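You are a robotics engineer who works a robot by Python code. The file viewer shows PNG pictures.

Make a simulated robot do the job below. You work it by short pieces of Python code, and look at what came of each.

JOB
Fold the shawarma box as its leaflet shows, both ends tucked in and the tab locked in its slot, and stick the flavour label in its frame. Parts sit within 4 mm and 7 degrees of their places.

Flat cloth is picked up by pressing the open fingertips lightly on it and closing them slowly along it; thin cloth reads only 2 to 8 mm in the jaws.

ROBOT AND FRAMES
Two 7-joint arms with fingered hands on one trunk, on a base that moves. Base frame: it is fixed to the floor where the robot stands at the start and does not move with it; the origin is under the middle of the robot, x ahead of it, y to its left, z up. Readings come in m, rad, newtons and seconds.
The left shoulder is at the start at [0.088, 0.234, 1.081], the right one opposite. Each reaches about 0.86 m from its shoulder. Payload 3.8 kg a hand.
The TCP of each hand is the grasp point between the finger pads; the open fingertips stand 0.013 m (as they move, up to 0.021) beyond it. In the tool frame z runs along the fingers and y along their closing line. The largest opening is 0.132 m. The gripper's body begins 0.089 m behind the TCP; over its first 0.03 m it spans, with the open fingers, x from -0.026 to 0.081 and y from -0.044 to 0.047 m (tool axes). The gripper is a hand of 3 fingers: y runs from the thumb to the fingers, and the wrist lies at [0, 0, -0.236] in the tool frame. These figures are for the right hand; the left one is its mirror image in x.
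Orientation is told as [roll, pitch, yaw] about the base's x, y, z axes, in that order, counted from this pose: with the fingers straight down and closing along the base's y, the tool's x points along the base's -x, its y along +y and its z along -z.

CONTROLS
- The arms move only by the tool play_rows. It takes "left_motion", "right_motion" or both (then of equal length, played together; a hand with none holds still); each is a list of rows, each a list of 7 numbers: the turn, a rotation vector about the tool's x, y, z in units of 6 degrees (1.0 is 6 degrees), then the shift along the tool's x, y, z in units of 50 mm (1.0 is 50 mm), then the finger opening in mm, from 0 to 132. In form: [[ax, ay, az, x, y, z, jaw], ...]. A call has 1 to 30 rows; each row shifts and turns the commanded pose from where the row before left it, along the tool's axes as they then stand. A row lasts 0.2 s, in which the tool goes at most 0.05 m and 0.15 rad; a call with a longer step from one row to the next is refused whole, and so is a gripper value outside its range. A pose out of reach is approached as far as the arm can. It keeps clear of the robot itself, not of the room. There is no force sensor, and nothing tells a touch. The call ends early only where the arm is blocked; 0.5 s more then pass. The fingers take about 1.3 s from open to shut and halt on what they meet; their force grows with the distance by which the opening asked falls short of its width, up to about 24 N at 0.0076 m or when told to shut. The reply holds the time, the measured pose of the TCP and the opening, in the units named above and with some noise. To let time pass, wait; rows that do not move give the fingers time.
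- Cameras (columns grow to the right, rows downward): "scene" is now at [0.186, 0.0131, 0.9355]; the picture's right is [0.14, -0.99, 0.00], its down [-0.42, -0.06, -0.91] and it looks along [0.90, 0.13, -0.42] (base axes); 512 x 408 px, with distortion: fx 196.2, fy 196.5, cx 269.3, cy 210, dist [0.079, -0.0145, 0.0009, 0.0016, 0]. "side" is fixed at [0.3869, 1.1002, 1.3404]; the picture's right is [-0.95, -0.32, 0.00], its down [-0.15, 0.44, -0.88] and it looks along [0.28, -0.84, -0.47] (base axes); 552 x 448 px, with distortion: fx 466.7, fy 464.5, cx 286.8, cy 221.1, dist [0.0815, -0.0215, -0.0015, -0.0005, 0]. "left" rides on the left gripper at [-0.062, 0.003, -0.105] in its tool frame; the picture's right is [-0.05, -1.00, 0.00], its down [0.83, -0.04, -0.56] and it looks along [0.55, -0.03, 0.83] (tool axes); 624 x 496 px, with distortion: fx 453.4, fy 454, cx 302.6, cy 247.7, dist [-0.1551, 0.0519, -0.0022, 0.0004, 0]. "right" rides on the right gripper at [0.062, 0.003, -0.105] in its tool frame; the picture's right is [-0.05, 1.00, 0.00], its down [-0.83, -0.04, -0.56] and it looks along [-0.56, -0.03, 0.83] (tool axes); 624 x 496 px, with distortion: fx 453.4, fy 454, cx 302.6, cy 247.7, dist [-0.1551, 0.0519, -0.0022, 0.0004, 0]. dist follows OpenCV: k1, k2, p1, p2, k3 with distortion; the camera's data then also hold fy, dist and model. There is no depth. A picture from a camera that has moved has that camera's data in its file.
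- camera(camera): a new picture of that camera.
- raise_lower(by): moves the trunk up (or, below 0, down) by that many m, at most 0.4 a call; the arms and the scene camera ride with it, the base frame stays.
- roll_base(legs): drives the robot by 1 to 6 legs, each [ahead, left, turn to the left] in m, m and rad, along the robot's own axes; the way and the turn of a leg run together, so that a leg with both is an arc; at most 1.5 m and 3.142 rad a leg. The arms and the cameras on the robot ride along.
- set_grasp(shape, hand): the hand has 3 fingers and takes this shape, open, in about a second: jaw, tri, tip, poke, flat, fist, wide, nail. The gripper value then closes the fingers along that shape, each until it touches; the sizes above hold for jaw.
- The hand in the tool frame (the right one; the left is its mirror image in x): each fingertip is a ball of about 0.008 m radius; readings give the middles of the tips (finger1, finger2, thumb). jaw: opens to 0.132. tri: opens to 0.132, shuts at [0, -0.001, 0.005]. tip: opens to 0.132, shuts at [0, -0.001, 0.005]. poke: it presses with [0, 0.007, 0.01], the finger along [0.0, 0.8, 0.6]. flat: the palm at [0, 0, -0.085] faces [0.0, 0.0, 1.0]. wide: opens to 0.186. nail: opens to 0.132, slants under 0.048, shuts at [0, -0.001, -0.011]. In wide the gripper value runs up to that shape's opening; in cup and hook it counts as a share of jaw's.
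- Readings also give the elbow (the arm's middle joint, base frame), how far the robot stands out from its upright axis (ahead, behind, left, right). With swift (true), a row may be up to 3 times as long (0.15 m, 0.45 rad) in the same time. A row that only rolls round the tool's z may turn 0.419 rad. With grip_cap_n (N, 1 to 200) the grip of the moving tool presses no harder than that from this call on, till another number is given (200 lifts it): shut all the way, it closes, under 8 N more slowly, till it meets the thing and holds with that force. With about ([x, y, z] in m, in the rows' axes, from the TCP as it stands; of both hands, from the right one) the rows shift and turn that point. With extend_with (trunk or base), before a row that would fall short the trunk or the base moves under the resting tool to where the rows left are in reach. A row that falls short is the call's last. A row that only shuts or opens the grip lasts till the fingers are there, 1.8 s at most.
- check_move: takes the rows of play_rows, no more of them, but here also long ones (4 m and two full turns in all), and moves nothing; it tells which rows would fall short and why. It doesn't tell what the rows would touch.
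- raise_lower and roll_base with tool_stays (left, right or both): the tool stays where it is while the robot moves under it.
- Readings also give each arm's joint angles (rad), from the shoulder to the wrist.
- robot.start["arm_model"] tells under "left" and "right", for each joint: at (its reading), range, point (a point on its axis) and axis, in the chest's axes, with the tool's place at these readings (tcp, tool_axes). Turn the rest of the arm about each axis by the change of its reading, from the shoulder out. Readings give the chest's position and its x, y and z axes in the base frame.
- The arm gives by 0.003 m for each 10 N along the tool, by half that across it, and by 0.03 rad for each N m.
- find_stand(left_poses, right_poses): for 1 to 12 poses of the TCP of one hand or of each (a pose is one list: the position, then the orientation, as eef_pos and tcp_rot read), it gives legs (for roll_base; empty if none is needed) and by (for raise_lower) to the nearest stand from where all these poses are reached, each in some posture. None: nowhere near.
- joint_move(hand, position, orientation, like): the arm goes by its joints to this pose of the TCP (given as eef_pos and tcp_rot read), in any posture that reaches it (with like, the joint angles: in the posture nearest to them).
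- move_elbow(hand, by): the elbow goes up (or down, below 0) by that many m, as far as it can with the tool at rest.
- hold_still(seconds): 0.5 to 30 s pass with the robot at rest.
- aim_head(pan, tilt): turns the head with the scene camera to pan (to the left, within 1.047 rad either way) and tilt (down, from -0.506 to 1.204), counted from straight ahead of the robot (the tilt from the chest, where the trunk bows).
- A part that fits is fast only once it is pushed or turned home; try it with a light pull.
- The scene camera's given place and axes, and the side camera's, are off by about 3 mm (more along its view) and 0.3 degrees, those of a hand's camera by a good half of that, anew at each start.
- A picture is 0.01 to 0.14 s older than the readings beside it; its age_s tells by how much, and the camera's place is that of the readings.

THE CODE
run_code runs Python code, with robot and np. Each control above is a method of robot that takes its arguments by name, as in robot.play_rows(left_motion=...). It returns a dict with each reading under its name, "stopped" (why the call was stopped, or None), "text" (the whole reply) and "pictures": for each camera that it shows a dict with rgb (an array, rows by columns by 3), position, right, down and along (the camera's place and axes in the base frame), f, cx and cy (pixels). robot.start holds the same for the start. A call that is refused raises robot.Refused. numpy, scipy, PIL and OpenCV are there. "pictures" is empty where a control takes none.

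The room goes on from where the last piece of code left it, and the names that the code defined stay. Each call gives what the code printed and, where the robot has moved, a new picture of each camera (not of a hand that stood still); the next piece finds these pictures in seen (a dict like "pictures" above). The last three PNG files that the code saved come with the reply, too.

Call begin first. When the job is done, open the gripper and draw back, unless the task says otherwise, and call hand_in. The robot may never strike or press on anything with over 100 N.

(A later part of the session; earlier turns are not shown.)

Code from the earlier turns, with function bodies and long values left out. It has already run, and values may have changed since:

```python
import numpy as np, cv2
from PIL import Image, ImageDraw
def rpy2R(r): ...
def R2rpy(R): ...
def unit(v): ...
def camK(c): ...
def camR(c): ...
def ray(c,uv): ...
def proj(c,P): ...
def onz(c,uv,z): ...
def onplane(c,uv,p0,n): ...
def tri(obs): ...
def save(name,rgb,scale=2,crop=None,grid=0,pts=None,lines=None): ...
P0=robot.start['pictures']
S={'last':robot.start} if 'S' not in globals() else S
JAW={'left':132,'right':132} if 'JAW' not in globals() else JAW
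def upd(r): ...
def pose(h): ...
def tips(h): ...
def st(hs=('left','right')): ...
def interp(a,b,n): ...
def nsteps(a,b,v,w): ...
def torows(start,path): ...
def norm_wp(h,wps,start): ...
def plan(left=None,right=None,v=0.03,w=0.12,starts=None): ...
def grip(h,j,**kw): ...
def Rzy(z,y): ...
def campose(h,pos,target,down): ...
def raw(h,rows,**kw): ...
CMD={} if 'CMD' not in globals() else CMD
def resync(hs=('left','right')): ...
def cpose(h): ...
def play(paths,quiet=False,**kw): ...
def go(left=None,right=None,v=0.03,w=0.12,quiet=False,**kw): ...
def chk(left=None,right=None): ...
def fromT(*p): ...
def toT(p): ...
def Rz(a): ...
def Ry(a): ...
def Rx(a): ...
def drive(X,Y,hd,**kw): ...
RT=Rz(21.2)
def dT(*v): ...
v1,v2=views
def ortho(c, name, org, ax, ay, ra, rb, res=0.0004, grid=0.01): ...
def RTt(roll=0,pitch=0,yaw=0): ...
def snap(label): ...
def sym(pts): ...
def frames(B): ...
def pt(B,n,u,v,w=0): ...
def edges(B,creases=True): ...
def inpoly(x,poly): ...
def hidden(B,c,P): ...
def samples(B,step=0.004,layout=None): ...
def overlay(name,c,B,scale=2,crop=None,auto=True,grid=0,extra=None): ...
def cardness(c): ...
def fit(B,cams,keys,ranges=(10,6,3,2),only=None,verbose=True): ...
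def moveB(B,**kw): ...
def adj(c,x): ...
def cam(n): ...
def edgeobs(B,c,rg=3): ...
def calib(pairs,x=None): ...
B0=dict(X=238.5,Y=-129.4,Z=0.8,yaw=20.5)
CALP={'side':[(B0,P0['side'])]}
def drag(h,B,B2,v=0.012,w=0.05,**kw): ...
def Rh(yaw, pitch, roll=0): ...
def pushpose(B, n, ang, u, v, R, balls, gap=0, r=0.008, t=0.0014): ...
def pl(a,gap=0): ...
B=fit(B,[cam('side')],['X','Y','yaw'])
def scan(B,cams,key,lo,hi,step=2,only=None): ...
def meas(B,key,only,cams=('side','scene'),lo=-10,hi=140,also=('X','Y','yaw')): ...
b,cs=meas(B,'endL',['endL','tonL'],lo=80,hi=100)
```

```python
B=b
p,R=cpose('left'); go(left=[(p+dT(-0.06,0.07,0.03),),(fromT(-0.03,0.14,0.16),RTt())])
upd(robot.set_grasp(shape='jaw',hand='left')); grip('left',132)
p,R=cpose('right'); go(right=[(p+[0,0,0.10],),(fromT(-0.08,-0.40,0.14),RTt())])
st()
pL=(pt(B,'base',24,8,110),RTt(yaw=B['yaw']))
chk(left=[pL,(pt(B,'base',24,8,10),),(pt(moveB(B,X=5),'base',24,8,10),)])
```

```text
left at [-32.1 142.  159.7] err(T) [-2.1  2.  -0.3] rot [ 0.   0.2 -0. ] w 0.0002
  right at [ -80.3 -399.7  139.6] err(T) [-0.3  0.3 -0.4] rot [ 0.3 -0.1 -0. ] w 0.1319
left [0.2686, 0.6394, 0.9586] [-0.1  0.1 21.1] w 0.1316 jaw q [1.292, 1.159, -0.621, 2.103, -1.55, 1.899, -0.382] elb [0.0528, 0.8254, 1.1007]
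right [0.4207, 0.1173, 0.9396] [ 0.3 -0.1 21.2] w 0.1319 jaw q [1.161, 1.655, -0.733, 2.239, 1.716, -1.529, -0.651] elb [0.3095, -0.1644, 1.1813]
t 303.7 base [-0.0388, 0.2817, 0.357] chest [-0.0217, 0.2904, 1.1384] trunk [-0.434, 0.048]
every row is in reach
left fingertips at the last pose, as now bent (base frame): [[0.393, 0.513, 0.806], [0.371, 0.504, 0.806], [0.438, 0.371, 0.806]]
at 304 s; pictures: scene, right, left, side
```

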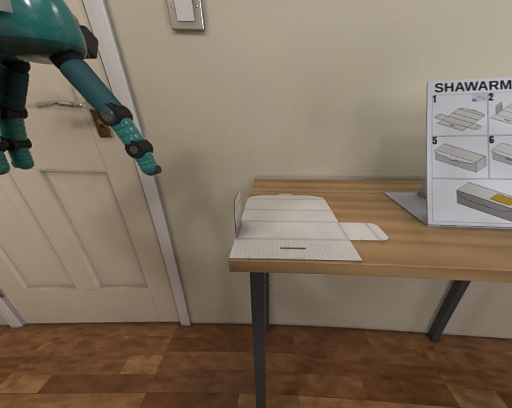

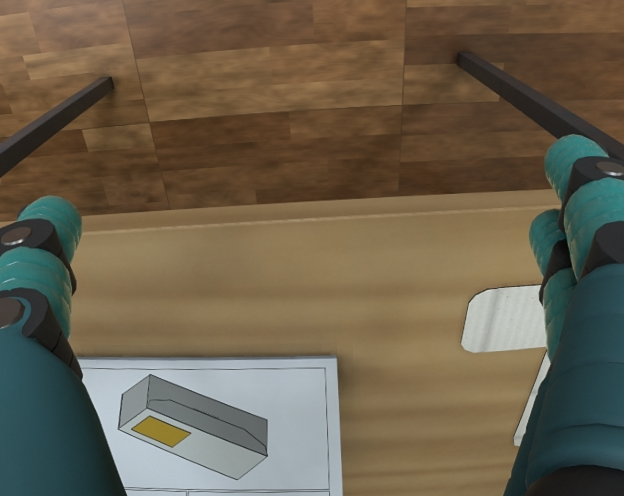

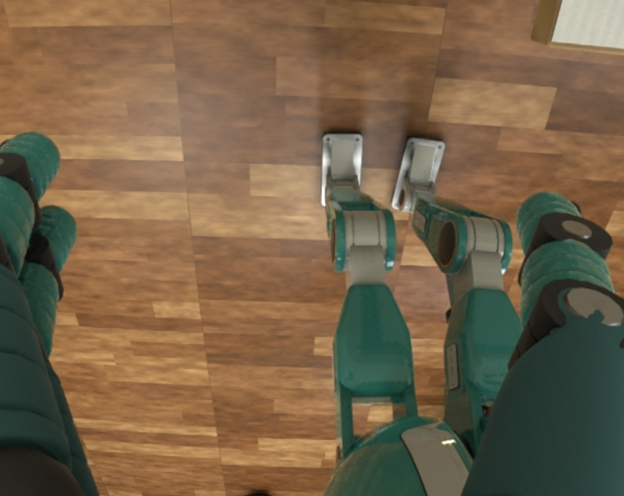

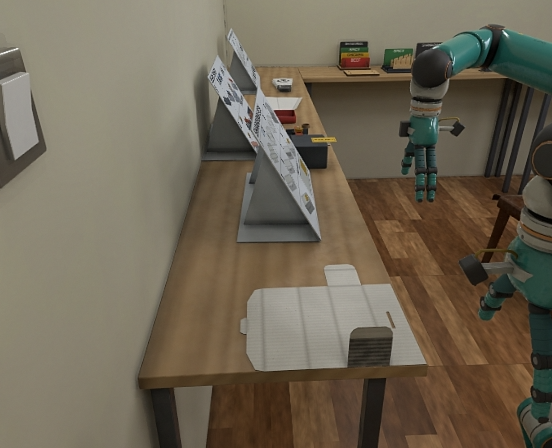

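```python
def settle(h,n=2):
    pass
go(left=[pL]); cL1=cam('left'); save('a.png',cL1,1.5)
b=fit(B,[cL1],['X','Y','yaw']); CALP['left']=[(B,cL1['raw'])]
go(left=[(pt(B,'base',24,8,20),)],v=0.02)
go(left=[(pt(B,'base',24,8,10),)],v=0.004)
B2=moveB(B,X=45,Y=-108,yaw=0); drag('left',B,B2,v=0.008)
B=fit(B2,[cam('side'),cam('scene')],['X','Y','yaw','endL'])
B2=moveB(B,X=5,Y=-108,yaw=0); drag('left',B,B2,v=0.008)
cs=[cam('side'),cam('scene')];B=fit(B2,cs,['X','Y','yaw','endL']); overlay('b.png',cs[1],B)
```

```text
left at [112.4 -92.7 111.4] err(T) [-2.6  3.9  0.6] rot [0.1 0.1 0.1] w 0.1316
{'X': 94.4, 'Y': -103.7, 'yaw': 1.0} n 135 med 0.24
  left at [112.2 -94.   22.3] err(T) [-2.8  2.6  1.5] rot [-0.1  0.1  0.1] w 0.1316
  left at [111.3 -95.2  13.5] err(T) [-3.7  1.5  2.7] rot [-0.2 -0.  -0.1] w 0.1316
  left at [ 66.3 -99.1  13.3] err(T) [-2.7  0.9  2.5] rot [ 0.1 -0.1  0.1] w 0.1318
{'X': 46.3, 'Y': -107.8, 'yaw': 0.6, 'endL': 90.1} n 798 med 0.25
  left at [ 25.4 -99.2  13.5] err(T) [-2.3  1.2  2.7] rot [ 0.1 -0.3  0.2] w 0.1319
{'X': 6.5, 'Y': -107.8, 'yaw': 0.4, 'endL': 90.1} n 784 med 0.26
at 312 s; pictures: scene, left, side, a.png, b.png
```

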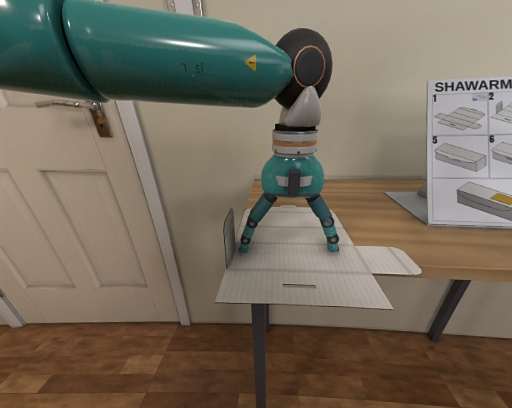

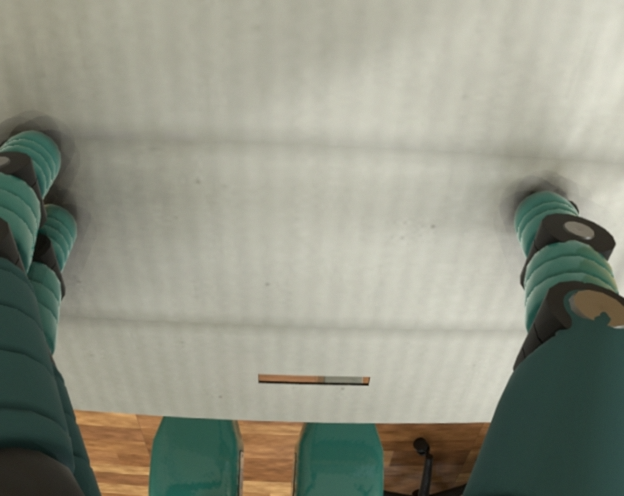

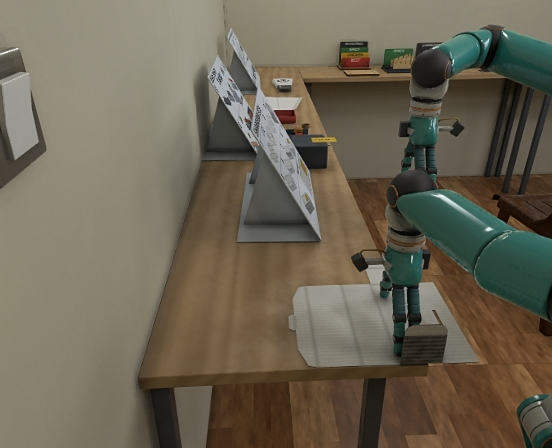

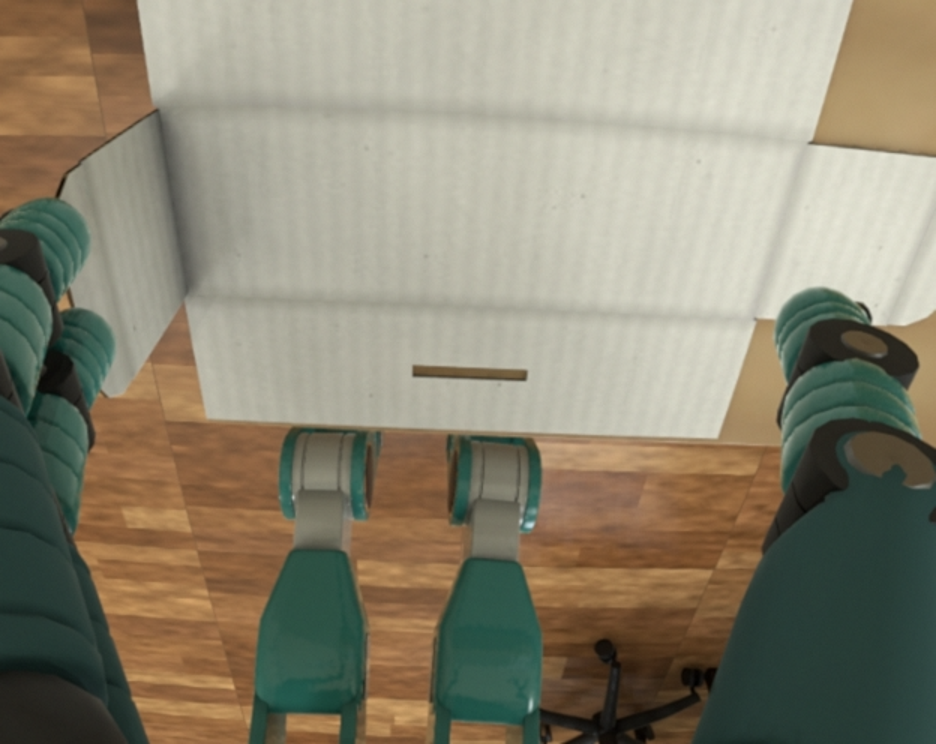

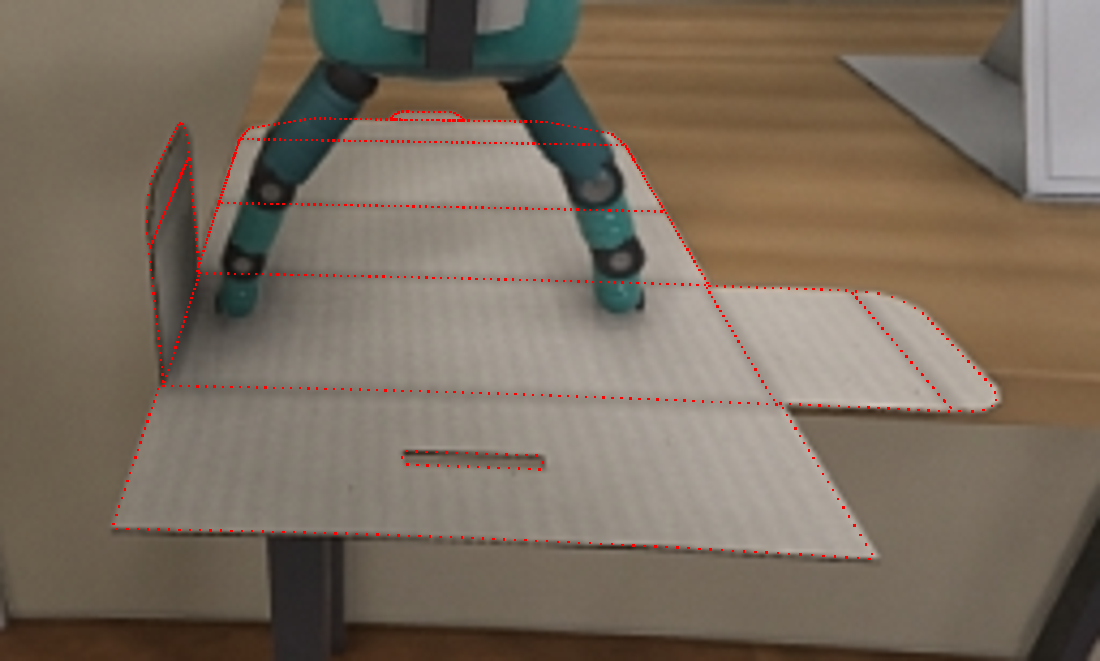

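```python
def nudge(h,e):  # correct my estimate of the commanded position by the mean error e (T frame, mm)
    p,R=CMD[h]; CMD[h]=(p+dT(*e)/1000,R)
nudge('left',(-2.5,1.8,0))
upd(robot.set_grasp(shape='flat',hand='right')); JAW['right']=0
go(right=[(None,RTt(yaw=-80)),(None,RTt(yaw=-160))],w=0.14); st(['right']); print(S['last']['right_fingertips'])
FR=np.array(S['last']['right_fingertips'])[:2]
def pr(a,gap=0): return pushpose(B,'endR',a,37,-21.5+np.clip(a-60,0,30)/3,Rh(45,np.clip(a-15,0,80)*25/80,180),FR,gap)
preR=(pr(0,10)[0]+dT(-0.05,-0.05,0),pr(0)[1]); print(toT(preR[0]))
chk(right=[(fromT(-0.10,-0.36,0.08),Rh(30,45,180)),preR,pr(0,10),pr(45),pr(90),pr(126)])
```

```text
right at [ -82.2 -400.   139.2] err(T) [-2.2 -0.  -0.8] rot [0.2 0.1 0.3] w 0.0
right [0.419, 0.1163, 0.9392] [  -0.2    0.  -138.5] w 0.0 flat q [1.194, 1.66, -0.798, 2.234, 1.712, -1.508, 2.131] elb [0.3075, -0.161, 1.1899]
t 317.6 base [-0.0388, 0.2817, 0.357] chest [-0.0251, 0.2899, 1.1418] trunk [-0.434, 0.048]
[[0.0125, 0.0247, 0.0163], [-0.0118, 0.0223, 0.0159], [-0.0001, 0.0218, 0.0016]]
[-0.0921 -0.2952 -0.0311]
right hand would fall short: row 2 (row 2: joint 1, 4 at its end (1 is at the shoulder); short by 0.012 m and 0.122 rad; another posture of the arm reaches the last pose; with extend_with the robot looks for a place from which the rows are in reach)
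right fingertips at the last pose, as now bent (base frame): [[0.422, 0.332, 0.848], [0.417, 0.323, 0.826], [0.413, 0.316, 0.843]]
at 318 s; pictures: scene, right, side
```

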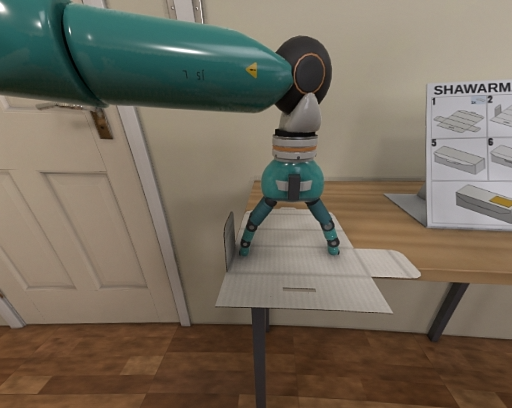

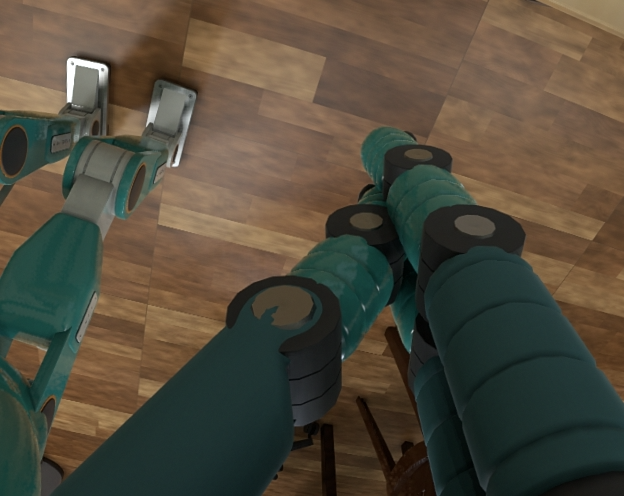

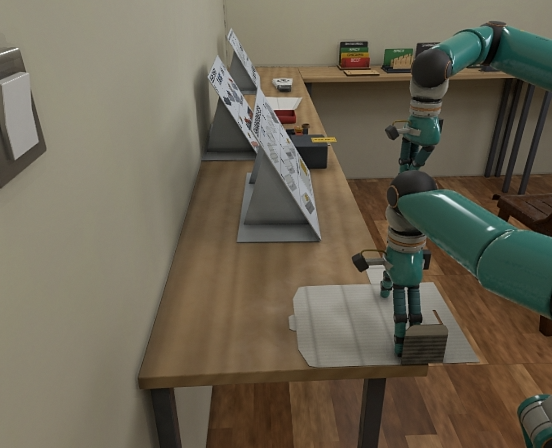

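```python
way=[(fromT(-0.08,-0.42,0.03),Rh(35,70,180)),(fromT(-0.08,-0.38,-0.01),Rh(45,30,180))]
preR=(pr(0,10)[0]+dT(-0.03,-0.03,0),pr(0)[1])
chk(right=way+[preR,pr(0,10),pr(45),pr(90),pr(126)])
chk(right=way+[preR])
```

```text
every row is in reach
right fingertips at the last pose, as now bent (base frame): [[0.422, 0.332, 0.848], [0.417, 0.323, 0.826], [0.413, 0.316, 0.843]]
every row is in reach
right fingertips at the last pose, as now bent (base frame): [[0.411, 0.24, 0.779], [0.41, 0.241, 0.755], [0.403, 0.228, 0.767]]
at 318 s; pictures: scene, side
```

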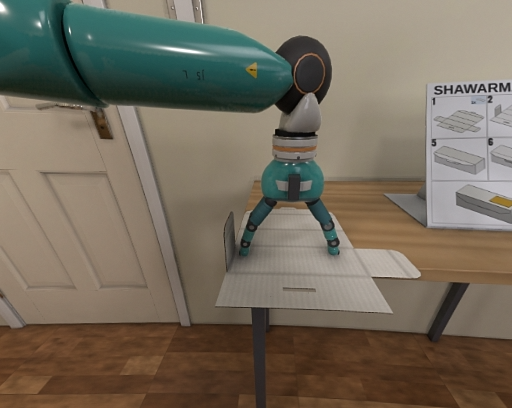

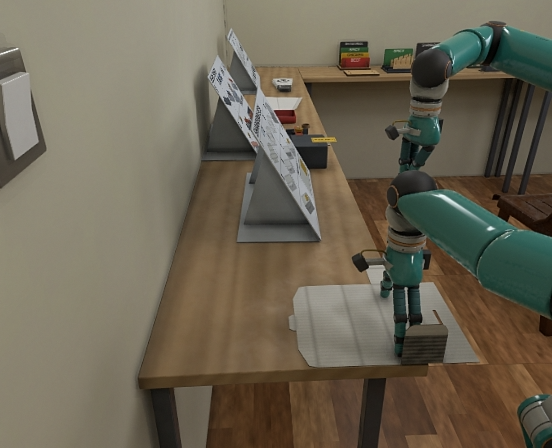

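```python
go(right=way+[preR]); st(['right']); print(S['last']['right_fingertips'],toT(tips('right'))*1000)
cr=cam('right'); overlay('a.png',cr,B,auto=False,scale=1.6,extra=np.vstack([tips('right'),[fromT(0,y,-0.001) for y in np.arange(-0.3,-0.1,0.01)]]))
```

```text
right at [ -71.9 -276.9  -31.3] err(T) [ 0.2 -1.7 -0.2] rot [ 0.2 -0.2 -0.1] w 0.0
right [0.3841, 0.2348, 0.7687] [-178.4   89.7   67.7] w 0.0 flat q [-0.084, 0.763, -0.326, 1.838, -0.232, 0.529, 2.283] elb [0.0887, -0.1565, 0.9041]
t 321.4 base [-0.0388, 0.2817, 0.357] chest [-0.0228, 0.2908, 1.139] trunk [-0.434, 0.048]
[[0.0125, 0.0247, 0.0163], [-0.0118, 0.0223, 0.0159], [-0.0002, 0.0229, 0.0009]] [[ -42.9844 -282.9866  -18.7099]
 [ -44.8645 -281.4663  -43.0114]
 [ -55.115  -292.5253  -31.4986]]
at 321 s; pictures: scene, right, side, a.png
```

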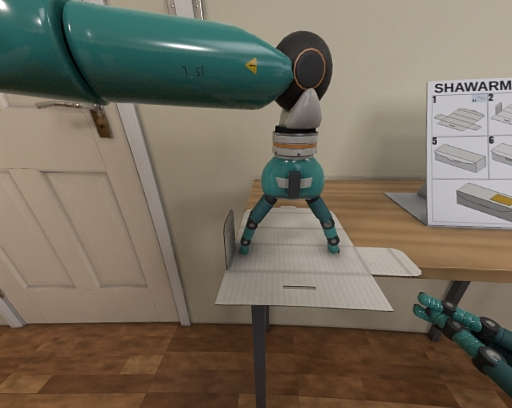

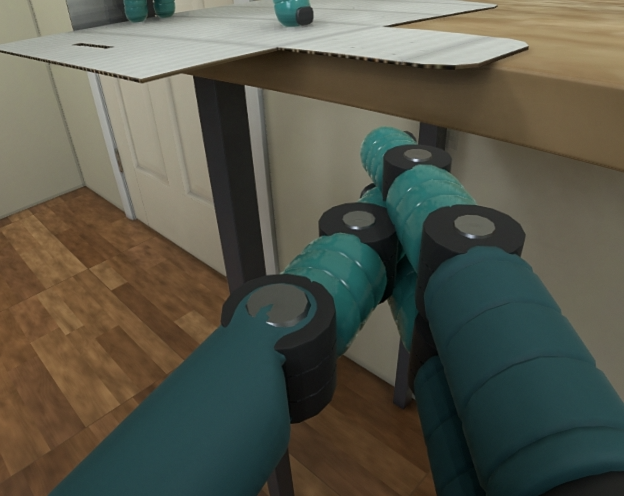

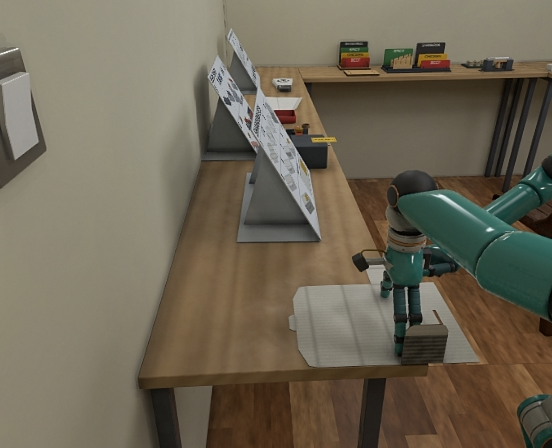

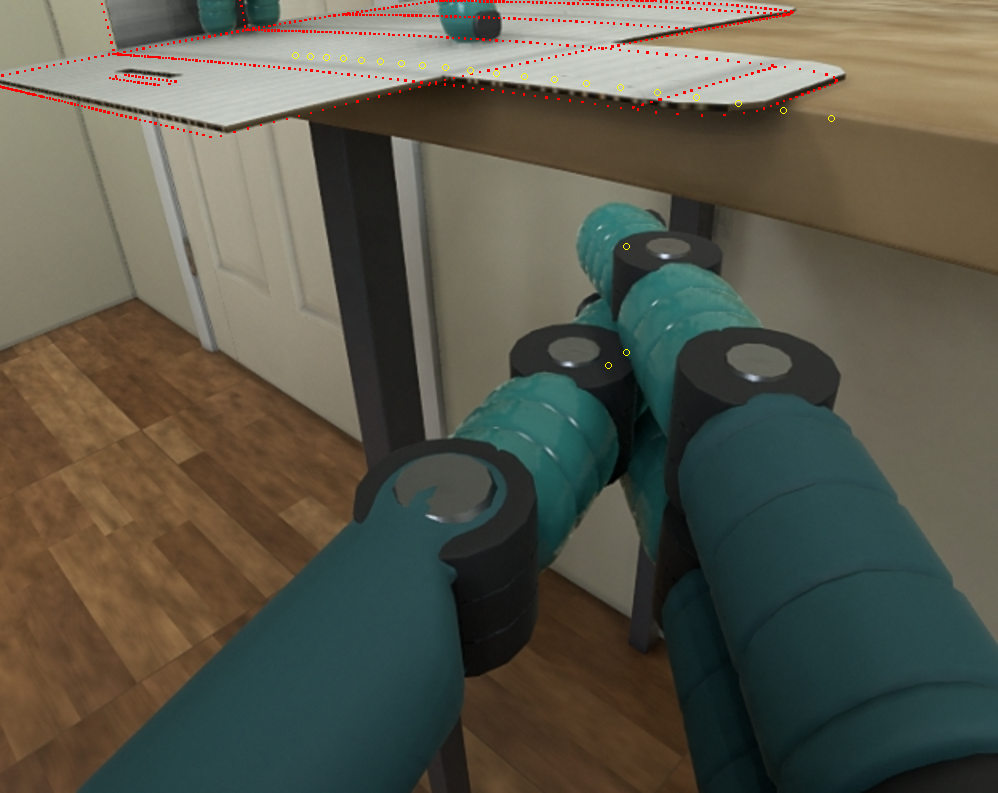

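```python
go(right=[pr(0,10)],v=0.01)
go(right=[pr(a) for a in range(0,111,10)]+[pr(116)],v=0.008)
b,cs=meas(B,'endR',['endR','tonR'],lo=95,hi=130); overlay('a.png',cs[1],b,extra=tips('right'))
cr=cam('right'); b2=fit(b,[cr],['endR'],only=['endR','tonR']); overlay('b.png',cr,b,auto=False,scale=1.6)
```

```text
right at [ -43.3 -244.1  -32.5] err(T) [-1.2  1.1 -1.4] rot [ 0.2 -0.1 -0.1] w 0.0
  right at [ -32.6 -201.9   42.7] err(T) [-1.2 -0.5 -2.9] rot [ 0.3 -0.1 -0.1] w 0.0
{'endR': 122.3, 'X': 5.7, 'Y': -107.8, 'yaw': 0.5} n 794 med 0.27
{'endR': 123.6} n 4 med 0.02
at 328 s; pictures: scene, right, side, a.png, b.png
```

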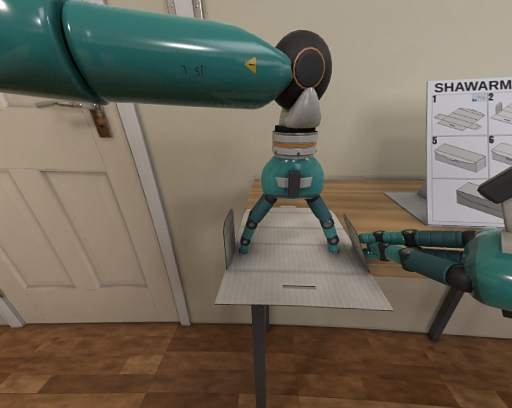

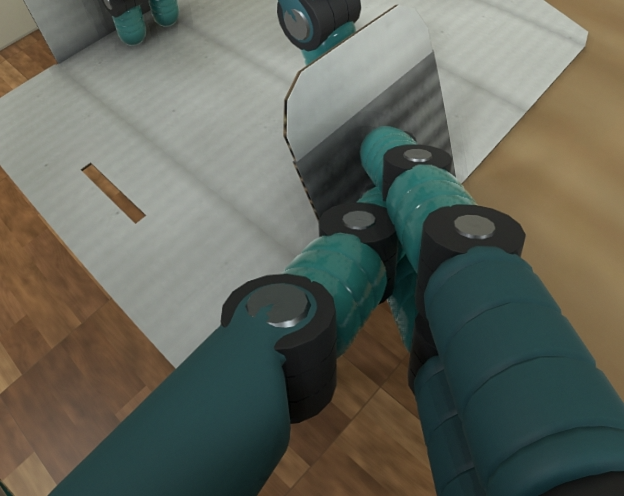

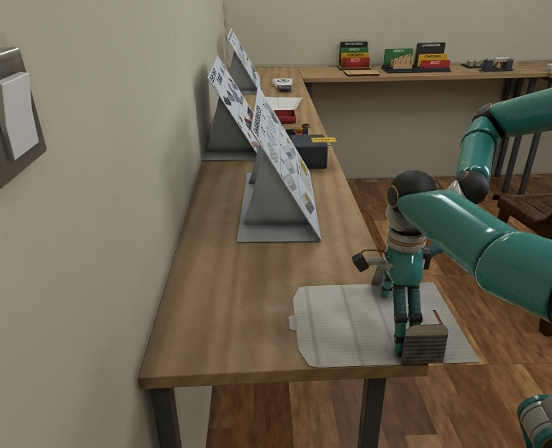

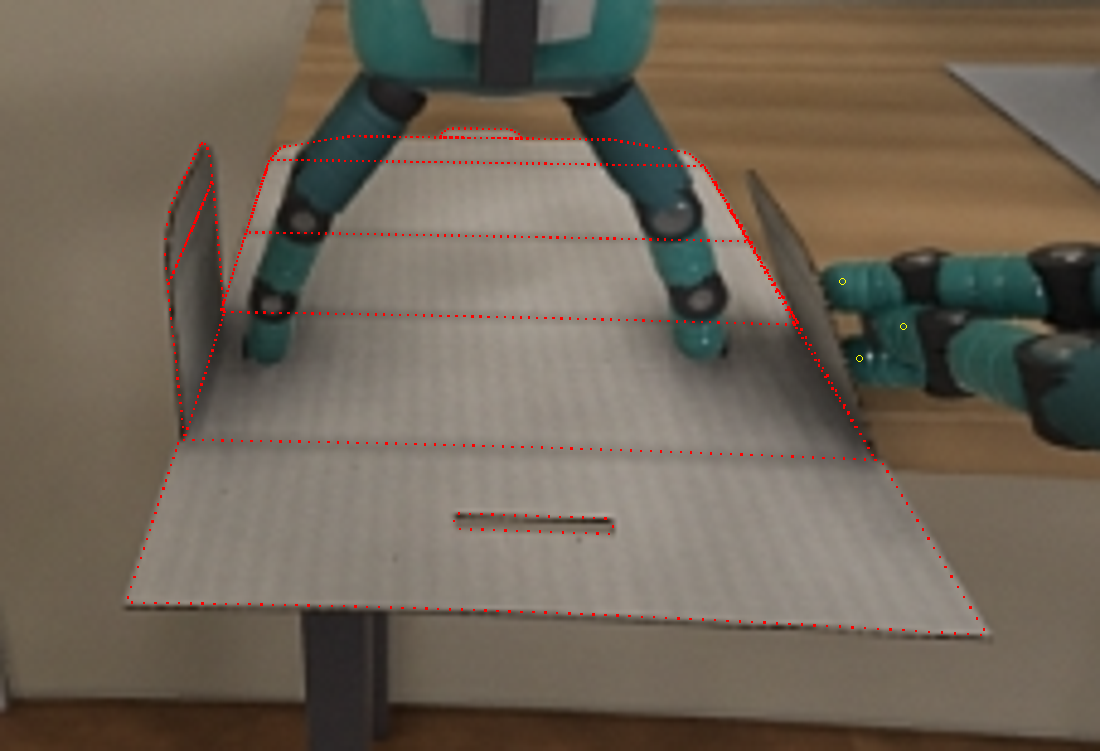

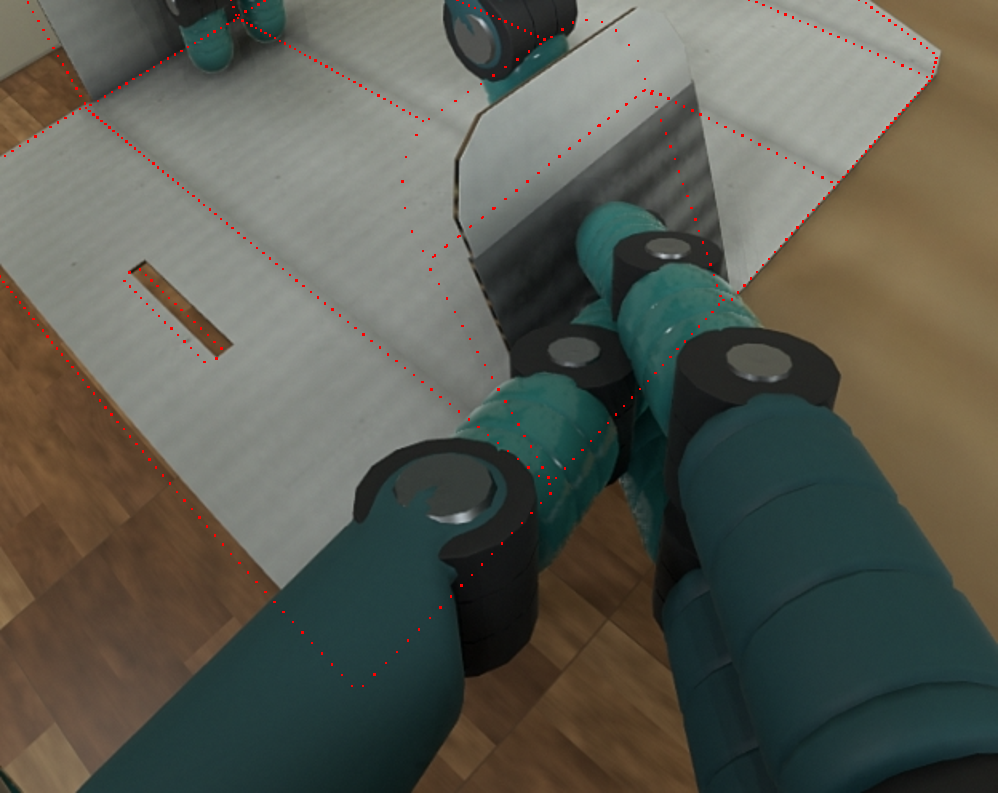

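```python
b=fit(moveB(B,endR=112),[cr],['X','Y','yaw','endR'],ranges=(10,6,3)); overlay('b.png',cr,b,auto=False,scale=1.6)
fit(b,cs,['X','Y','yaw','endR'],ranges=(3,2))
fit(b,cs[:1],['X','Y','yaw'],ranges=(3,2))
fit(b,[cr],['X','Y','Z','yaw','endR','front'],ranges=(6,3))
```

```text
{'X': 8.4, 'Y': -107.9, 'yaw': 0.5, 'endR': 112.1} n 183 med 0.27
{'X': 5.8, 'Y': -107.7, 'yaw': 0.5, 'endR': 112.8} n 778 med 0.28
{'X': 6.0, 'Y': -107.5, 'yaw': 0.4} n 382 med 0.25
{'X': 8.3, 'Y': -108.2, 'Z': 1.1, 'yaw': 0.6, 'endR': 112.2, 'front': 1.6} n 185 med 0.22
at 328 s; pictures: b.png
```

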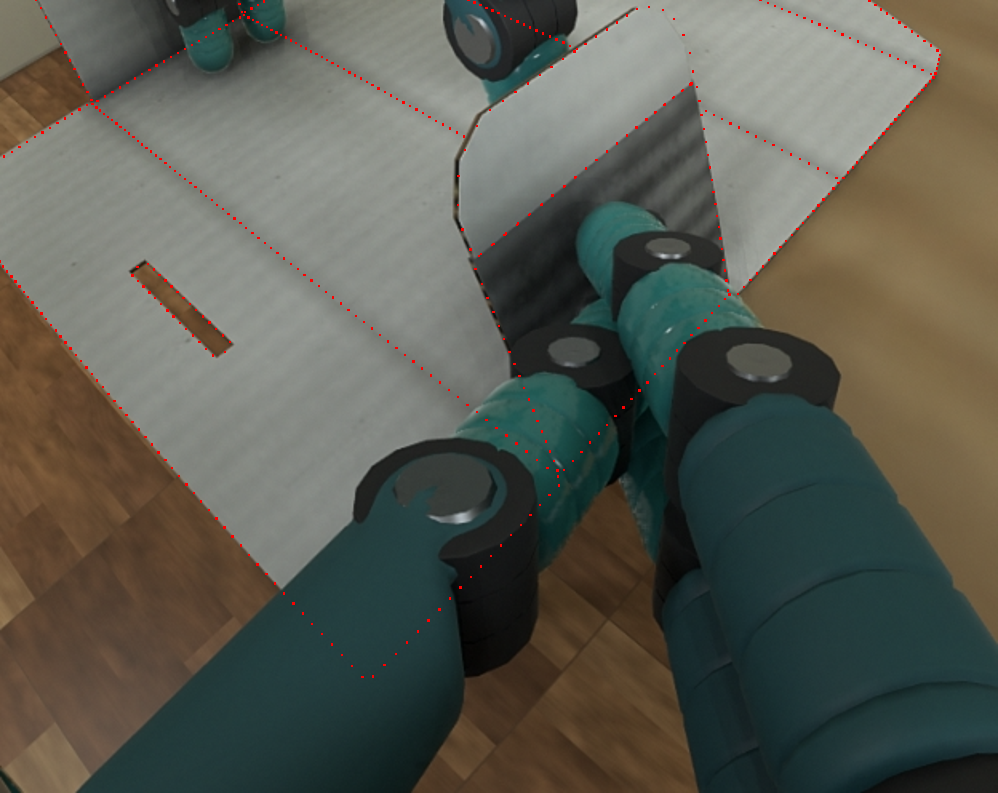

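```python
DATA=[(B0,[('right',v1),('right',v2),('side',P0['side'])])]
def rec(B,cs): DATA.append((dict(B),[(c['name'],c['raw']) for c in cs]))
go(right=[pr(121.5)],v=0.008)
cr=cam('right'); b=fit(moveB(b,endR=117),[cr],['X','Y','yaw','endR'],ranges=(10,6,3))
robot.hold_still(seconds=15)
go(right=[pr(a) for a in range(115,69,-15)],v=0.008)
cs=[cam(n) for n in('right','side','scene','left')]; b=fit(moveB(b,endR=89),cs[:1],['X','Y','yaw','endR'],ranges=(10,6,3)); overlay('b.png',cs[0],b,auto=False,scale=1.6)
B=fit(b,cs[1:3],['X','Y','yaw','endR','endL'],ranges=(4,3,2)); rec(B,cs)
```

```text
right at [ -31.6 -199.9   43.6] err(T) [-0.2 -1.3 -1.8] rot [ 0.3 -0.1 -0.1] w 0.0
{'X': 7.8, 'Y': -109.0, 'yaw': 0.5, 'endR': 117.2} n 192 med 0.34
  right at [ -39.  -235.2   33.8] err(T) [-0.6 -0.7 -1. ] rot [-0.2  0.1  0.3] w 0.0
{'X': 7.2, 'Y': -108.4, 'yaw': 0.4, 'endR': 92.6} n 218 med 0.25
{'X': 5.7, 'Y': -107.6, 'yaw': 0.5, 'endR': 94.7, 'endL': 90.1} n 795 med 0.27
at 345 s; pictures: scene, right, side, b.png
```

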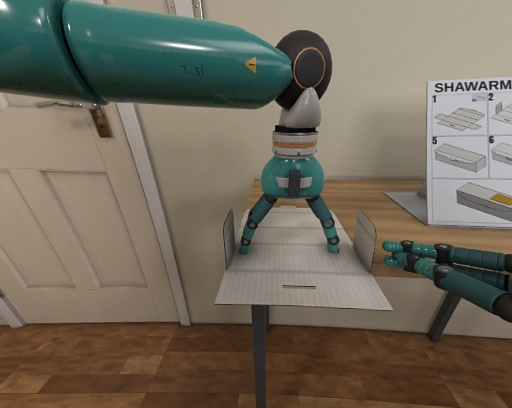

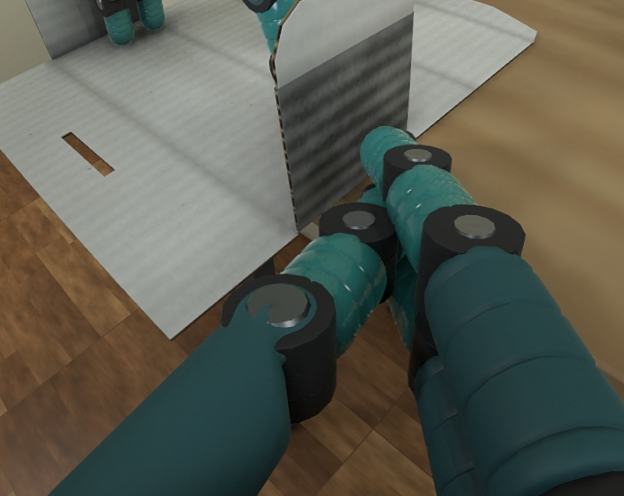

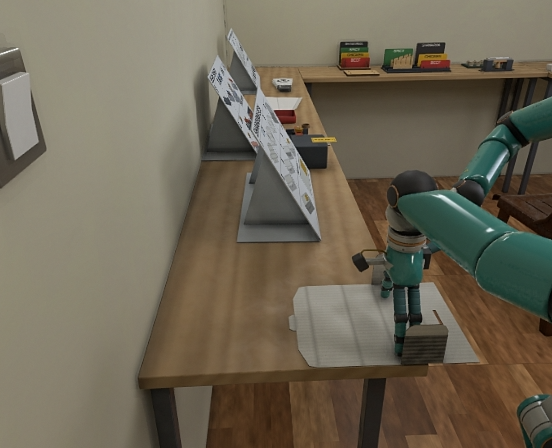

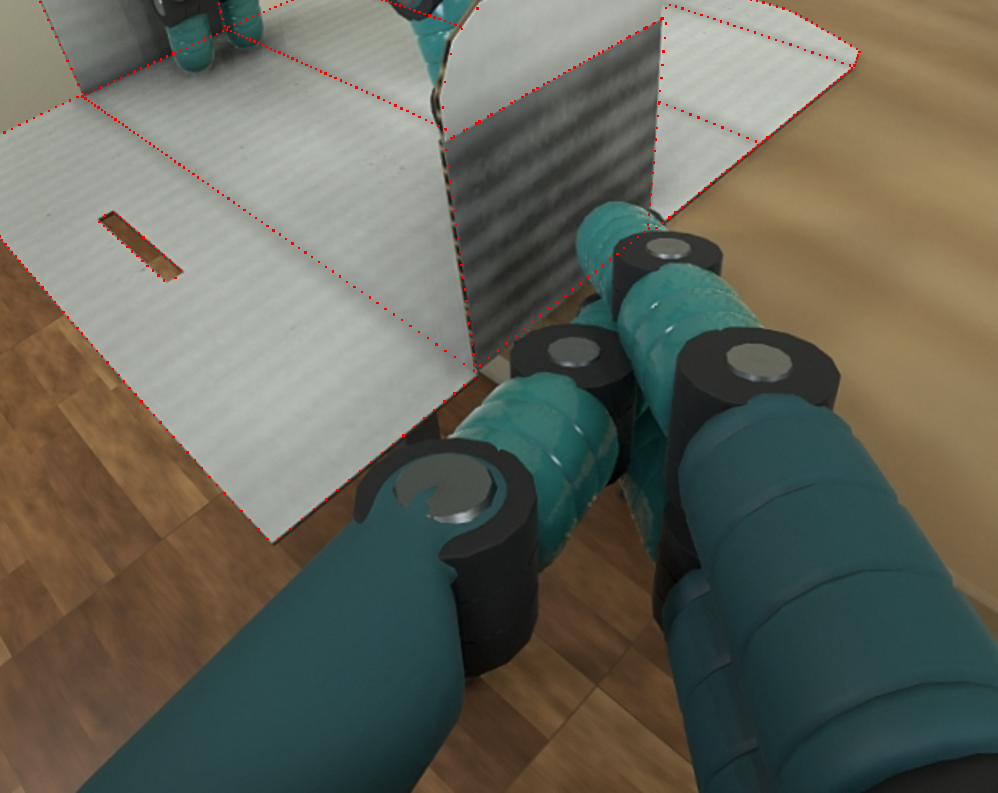

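```python
p,R=cpose('right'); go(right=[(p+dT(-0.04,-0.06,0.04),)])
B2=moveB(B,X=42,Y=-110,yaw=0); drag('left',B,B2,v=0.008)
p,R=cpose('left'); go(left=[(p+[0,0,0.11],)],v=0.02)
upd(robot.set_grasp(shape='jaw',hand='right')); grip('right',132)
cs=[cam('side'),cam('scene')];B=fit(moveB(B2,endR=93),cs,['X','Y','yaw','endR','endL'])
V=list(cs)
tg=fromT(0.07,-0.11,0)
def look(h,pos,tg,down,**kw):
    p,R=campose(h,fromT(pos),tg,dT(*down)); return (p,R)
LV=[look('left',(0.20,-0.11,0.29),tg,(-1,0,0)),look('left',(0.06,0.08,0.26),tg,(0,0,-1)),look('left',(-0.12,0.02,0.22),tg,(0,0,-1))]
for w in LV: print(toT(w[0]),np.degrees(R2rpy(RT.T@w[1])))
RV=[look('right',(-0.12,-0.25,0.22),tg,(0,0,-1)),look('right',(0.02,-0.28,0.26),tg,(0,0,-1))]
for w in RV: print(toT(w[0]),np.degrees(R2rpy(RT.T@w[1])))
chk(left=LV); chk(right=RV)
```

```text
right at [ -78.7 -296.7   75.6] err(T) [-0.3 -2.2  0.8] rot [0.3 0.  0.2] w 0.0
  left at [  58.6 -100.9   12.9] err(T) [-3.1  0.3  2.1] rot [-0.1  0.1  0.1] w 0.1316
  left at [  61.9 -101.   120.4] err(T) [ 0.2  0.2 -0.4] rot [ 0.1 -0.1  0.2] w 0.1319
{'X': 38.8, 'Y': -110.2, 'yaw': 0.7, 'endR': 94.8, 'endL': 91.2} n 907 med 0.27
[ 0.1565 -0.1097  0.1761] [ 0.483  -9.6684 -3.1279]
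[0.0643 0.0026 0.1658] [  8.3746 -69.7971 -95.9478]
[-0.0433 -0.0322  0.1408] [ 17.1333 -79.6624 -51.8228]
[-0.0445 -0.1945  0.1419] [  17.3399   80.3081 -126.0182]
[ 0.041  -0.2089  0.1631] [  7.1651  67.8358 -98.6361]
left hand would fall short: row 6 (row 6: joint 4 at its end (1 is at the shoulder); short by 0.016 m and 0.122 rad; the last pose is in reach with the trunk moved by -0.4 m; with extend_with the robot looks for a place from which the rows are in reach)
left fingertips at the last pose, as now bent (base frame): [[0.346, 0.543, 0.956], [0.344, 0.545, 0.932], [0.308, 0.4, 0.936]]
right hand would fall short: row 1 (row 1: joint 4 at its end (1 is at the shoulder); short by 0.048 m and 0.087 rad; another posture of the arm reaches the last pose; with extend_with the robot looks for a place from which the rows are in reach)
right fingertips at the last pose, as now bent (base frame): [[0.537, 0.355, 0.974], [0.539, 0.347, 0.952], [0.39, 0.334, 0.957]]
at 352 s; pictures: scene, right, left, side
```

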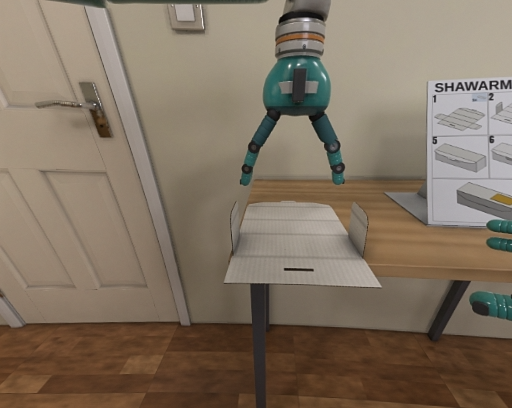

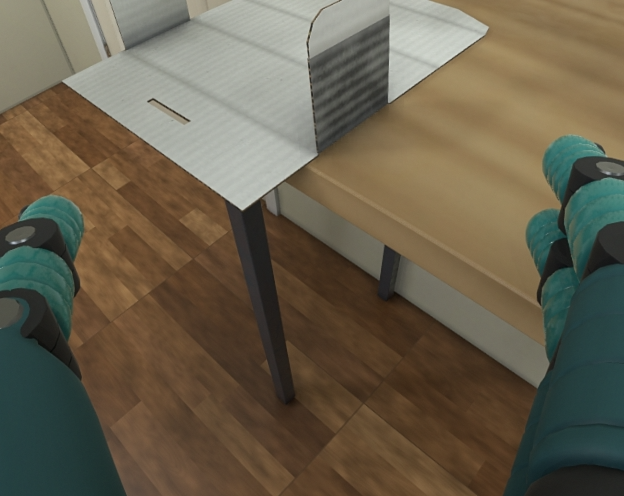

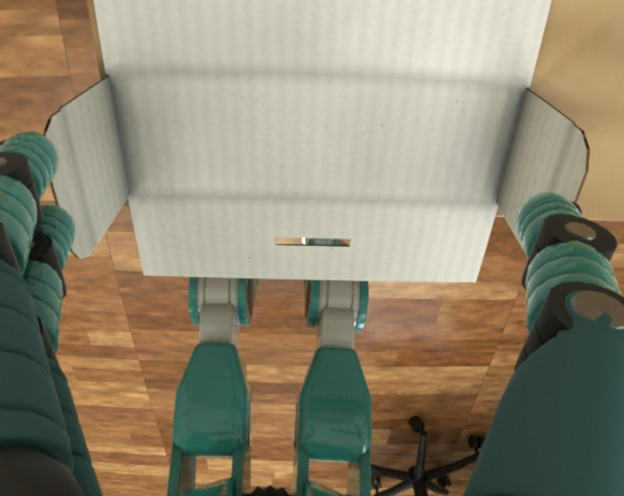

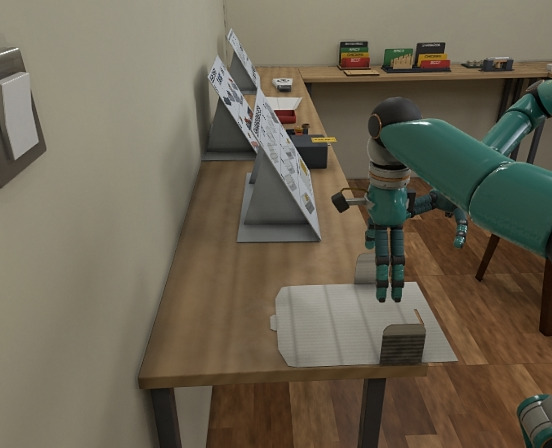

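```python
V+= [cam('left'),cam('right')]
for uv in [(417,425),(477,442),(385,493)]: print('chair wheel',toT(onz(V[2],uv,0.03)))
for w in LV[:2]:
    go(left=w); robot.hold_still(seconds=0.5); V.append(cam('left'))
go(left=(fromT(0.03,0.12,0.16),RTt(yaw=-20)))
for w in [RV[1],(fromT(0.15,-0.12,0.17),RTt(yaw=-160)),(fromT(0.06,-0.13,0.17),RTt(yaw=-80)),(fromT(0.03,-0.12,0.17),RTt(yaw=0))]:
    go(right=w); robot.hold_still(seconds=0.5); V.append(cam('right'))
for c in V: print(c['name'],end=' '); fit(B,[c],['X','Y','yaw','endR','endL'])
W=Image.new('RGB',(624*3,496*2))
for i,c in enumerate(V[4:]): W.paste(Image.fromarray(c['rgb']),((i%3)*624,(i//3)*496))
W.resize((1404,744)).save('a.png'); st()
```

```text
chair wheel [-1.3133 -0.5765 -0.77  ]
chair wheel [-1.4337 -0.8457 -0.77  ]
chair wheel [-1.838  -0.5377 -0.77  ]
  left at [ 155.8 -107.9  175.7] err(T) [-0.6  1.9 -0.4] rot [ 0.1 -0.   0.1] w 0.1319
  left at [ 63.3   4.7 163.4] err(T) [-1.   2.1 -2.4] rot [ 0.2 -0.2 -0.1] w 0.1319
  left at [ 29.3 119.  159.5] err(T) [-0.7 -1.  -0.5] rot [-0.   0.1  0.3] w 0.1319
  right at [  40.7 -209.3  160.3] err(T) [-0.4 -0.4 -2.8] rot [-0.   0.1  0.1] w 0.1319
  right at [  79.6 -176.4  162.9] err(T) [-70.4 -56.4  -7.1] rot [ 32.  -32.1  31.5] w 0.1319
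time_s: 365.3
left_eef_pos: [0.3353, 0.6404, 0.9595]
left_tcp_rot: [-0.001, 0.001, 0.024]
left_gripper_width: 0.1319
left_shape: jaw
left_fingertips: [[-0.0118, 0.0743, 0.005], [0.0121, 0.0739, 0.0057], [0.0001, -0.0748, 0.0038]]
left_joint angles: [1.613, 1.157, -1.031, 1.861, -1.503, 1.689, -0.84]
left_elbow: [0.0924, 0.8125, 1.1575]
right_eef_pos: [0.489, 0.3833, 0.9629]
right_tcp_rot: [-0.142, 0.769, -1.901]
right_gripper_width: 0.1319
right_shape: jaw
right_fingertips: [[0.012, 0.0743, 0.0066], [-0.012, 0.0734, 0.0055], [-0.0005, -0.0751, 0.0042]]
right_joint angles: [2.527, 1.07, -2.552, 1.967, 0.59, 0.187, 3.03]
right_elbow: [0.3641, 0.0308, 1.3388]
right hand out of reach, approached as far as the arm can: row 5 (row 5: joint 3, 7 at its end (1 is at the shoulder); short by 0.003 m and 0.035 rad)
right joints allow a turn about the tool's z of: [0.0, -6.283]
trunk travel left (down, up): [-0.434, 0.048]
robot x, y, heading: [-0.0388, 0.2817, 0.357]
stands out: [0.611, 0.28, 0.514, 0.455]
chest position: [-0.0223, 0.2913, 1.1378]
chest axes: [[0.8872, 0.3367, -0.3154], [-0.3548, 0.935, 0.0001], [0.2949, 0.1118, 0.949]]
head pan, tilt: [0.049, 0.45]
  right at [  20.9 -213.1  104.7] err(T) [-39.1 -83.1 -65.3] rot [ 32.3 -32.2  31.8] w 0.1319
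time_s: 368.7
left_eef_pos: [0.3352, 0.6406, 0.9594]
left_tcp_rot: [-0.001, 0.001, 0.024]
left_gripper_width: 0.1319
left_shape: jaw
left_fingertips: [[-0.0118, 0.0743, 0.005], [0.0121, 0.0739, 0.0057], [0.0001, -0.0748, 0.0038]]
left_joint angles: [1.627, 1.164, -1.051, 1.862, -1.494, 1.679, -0.84]
left_elbow: [0.0937, 0.8092, 1.1622]
right_eef_pos: [0.4475, 0.3279, 0.9047]
right_tcp_rot: [0.76, 0.224, -0.351]
right_gripper_width: 0.1319
right_shape: jaw
right_fingertips: [[0.012, 0.0743, 0.0066], [-0.012, 0.0734, 0.0055], [-0.0005, -0.0751, 0.0042]]
right_joint angles: [2.3, 1.311, -2.423, 2.157, -0.03, 0.012, 1.981]
right_elbow: [0.3699, -0.043, 1.2798]
right joints allow a turn about the tool's z of: [3.84, -6.283]
trunk travel left (down, up): [-0.434, 0.048]
robot x, y, heading: [-0.0388, 0.2817, 0.357]
stands out: [0.564, 0.28, 0.513, 0.531]
chest position: [-0.0221, 0.2914, 1.1374]
chest axes: [[0.8869, 0.3365, -0.3165], [-0.3548, 0.9349, 0.0], [0.296, 0.1123, 0.9486]]
head pan, tilt: [0.049, 0.45]
  right at [  -8.  -215.9   90.1] err(T) [-38.  -95.9 -79.9] rot [ 32.4 -32.   31.7] w 0.1319
time_s: 372.1
left_eef_pos: [0.3352, 0.6405, 0.9595]
left_tcp_rot: [-0.001, 0.001, 0.024]
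left_gripper_width: 0.1319
left_shape: jaw
left_fingertips: [[-0.0118, 0.0743, 0.005], [0.0121, 0.0739, 0.0057], [0.0001, -0.0748, 0.0038]]
left_joint angles: [1.628, 1.164, -1.051, 1.862, -1.494, 1.679, -0.84]
left_elbow: [0.0937, 0.8092, 1.1622]
right_eef_pos: [0.4216, 0.3148, 0.8901]
right_tcp_rot: [0.447, -0.668, 0.796]
right_gripper_width: 0.1319
right_shape: jaw
right_fingertips: [[0.012, 0.0743, 0.0066], [-0.012, 0.0734, 0.0055], [-0.0005, -0.0751, 0.0042]]
right_joint angles: [2.302, 1.319, -2.494, 2.239, -0.702, -0.08, 1.215]
right_elbow: [0.3708, -0.0505, 1.2796]
right joints allow a turn about the tool's z of: [3.84, -4.538]
trunk travel left (down, up): [-0.434, 0.048]
robot x, y, heading: [-0.0388, 0.2817, 0.357]
stands out: [0.564, 0.28, 0.513, 0.534]
chest position: [-0.0221, 0.2914, 1.1374]
chest axes: [[0.8869, 0.3365, -0.3166], [-0.3548, 0.935, 0.0], [0.296, 0.1123, 0.9486]]
head pan, tilt: [0.049, 0.45]
side {'X': 38.9, 'Y': -110.1, 'yaw': 0.6, 'endR': 98.1, 'endL': 90.2} n 423 med 0.25
scene {'X': 39.0, 'Y': -110.2, 'yaw': 0.7, 'endR': 94.7, 'endL': 91.6} n 484 med 0.26
left {'X': 42.2, 'Y': -108.1, 'yaw': 0.3, 'endR': 96.1, 'endL': 94.2} n 221 med 0.46
right {'X': 41.7, 'Y': -111.0, 'yaw': 0.6, 'endR': 93.2, 'endL': 87.8} n 302 med 0.26
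left {'X': 43.7, 'Y': -108.7, 'yaw': 0.6, 'endR': 96.8, 'endL': 92.1} n 263 med 0.25
left {'X': 42.2, 'Y': -113.0, 'yaw': 0.6, 'endR': 95.5, 'endL': 90.8} n 370 med 0.26
right {'X': 40.3, 'Y': -110.2, 'yaw': 0.8, 'endR': 93.5, 'endL': 92.7} n 370 med 0.25
right {'X': 41.2, 'Y': -111.2, 'yaw': 0.7, 'endR': 94.5, 'endL': 91.9} n 340 med 0.25
right {'X': 40.2, 'Y': -110.3, 'yaw': 0.7, 'endR': 93.4, 'endL': 91.2} n 272 med 0.3
right {'X': 41.3, 'Y': -109.2, 'yaw': 0.6, 'endR': 92.8, 'endL': 91.9} n 354 med 0.29
left [0.3352, 0.6405, 0.9595] [-0.1  0.1  1.4] w 0.1319 jaw q [1.628, 1.164, -1.051, 1.862, -1.494, 1.679, -0.84] elb [0.0937, 0.8092, 1.1622]
right [0.4216, 0.3148, 0.8901] [ 25.6 -38.3  45.6] w 0.1319 jaw q [2.302, 1.319, -2.494, 2.239, -0.702, -0.08, 1.215] elb [0.3708, -0.0505, 1.2796]
t 372.1 base [-0.0388, 0.2817, 0.357] chest [-0.0221, 0.2914, 1.1374] trunk [-0.434, 0.048]
at 373 s; pictures: scene, right, left, side, a.png
```

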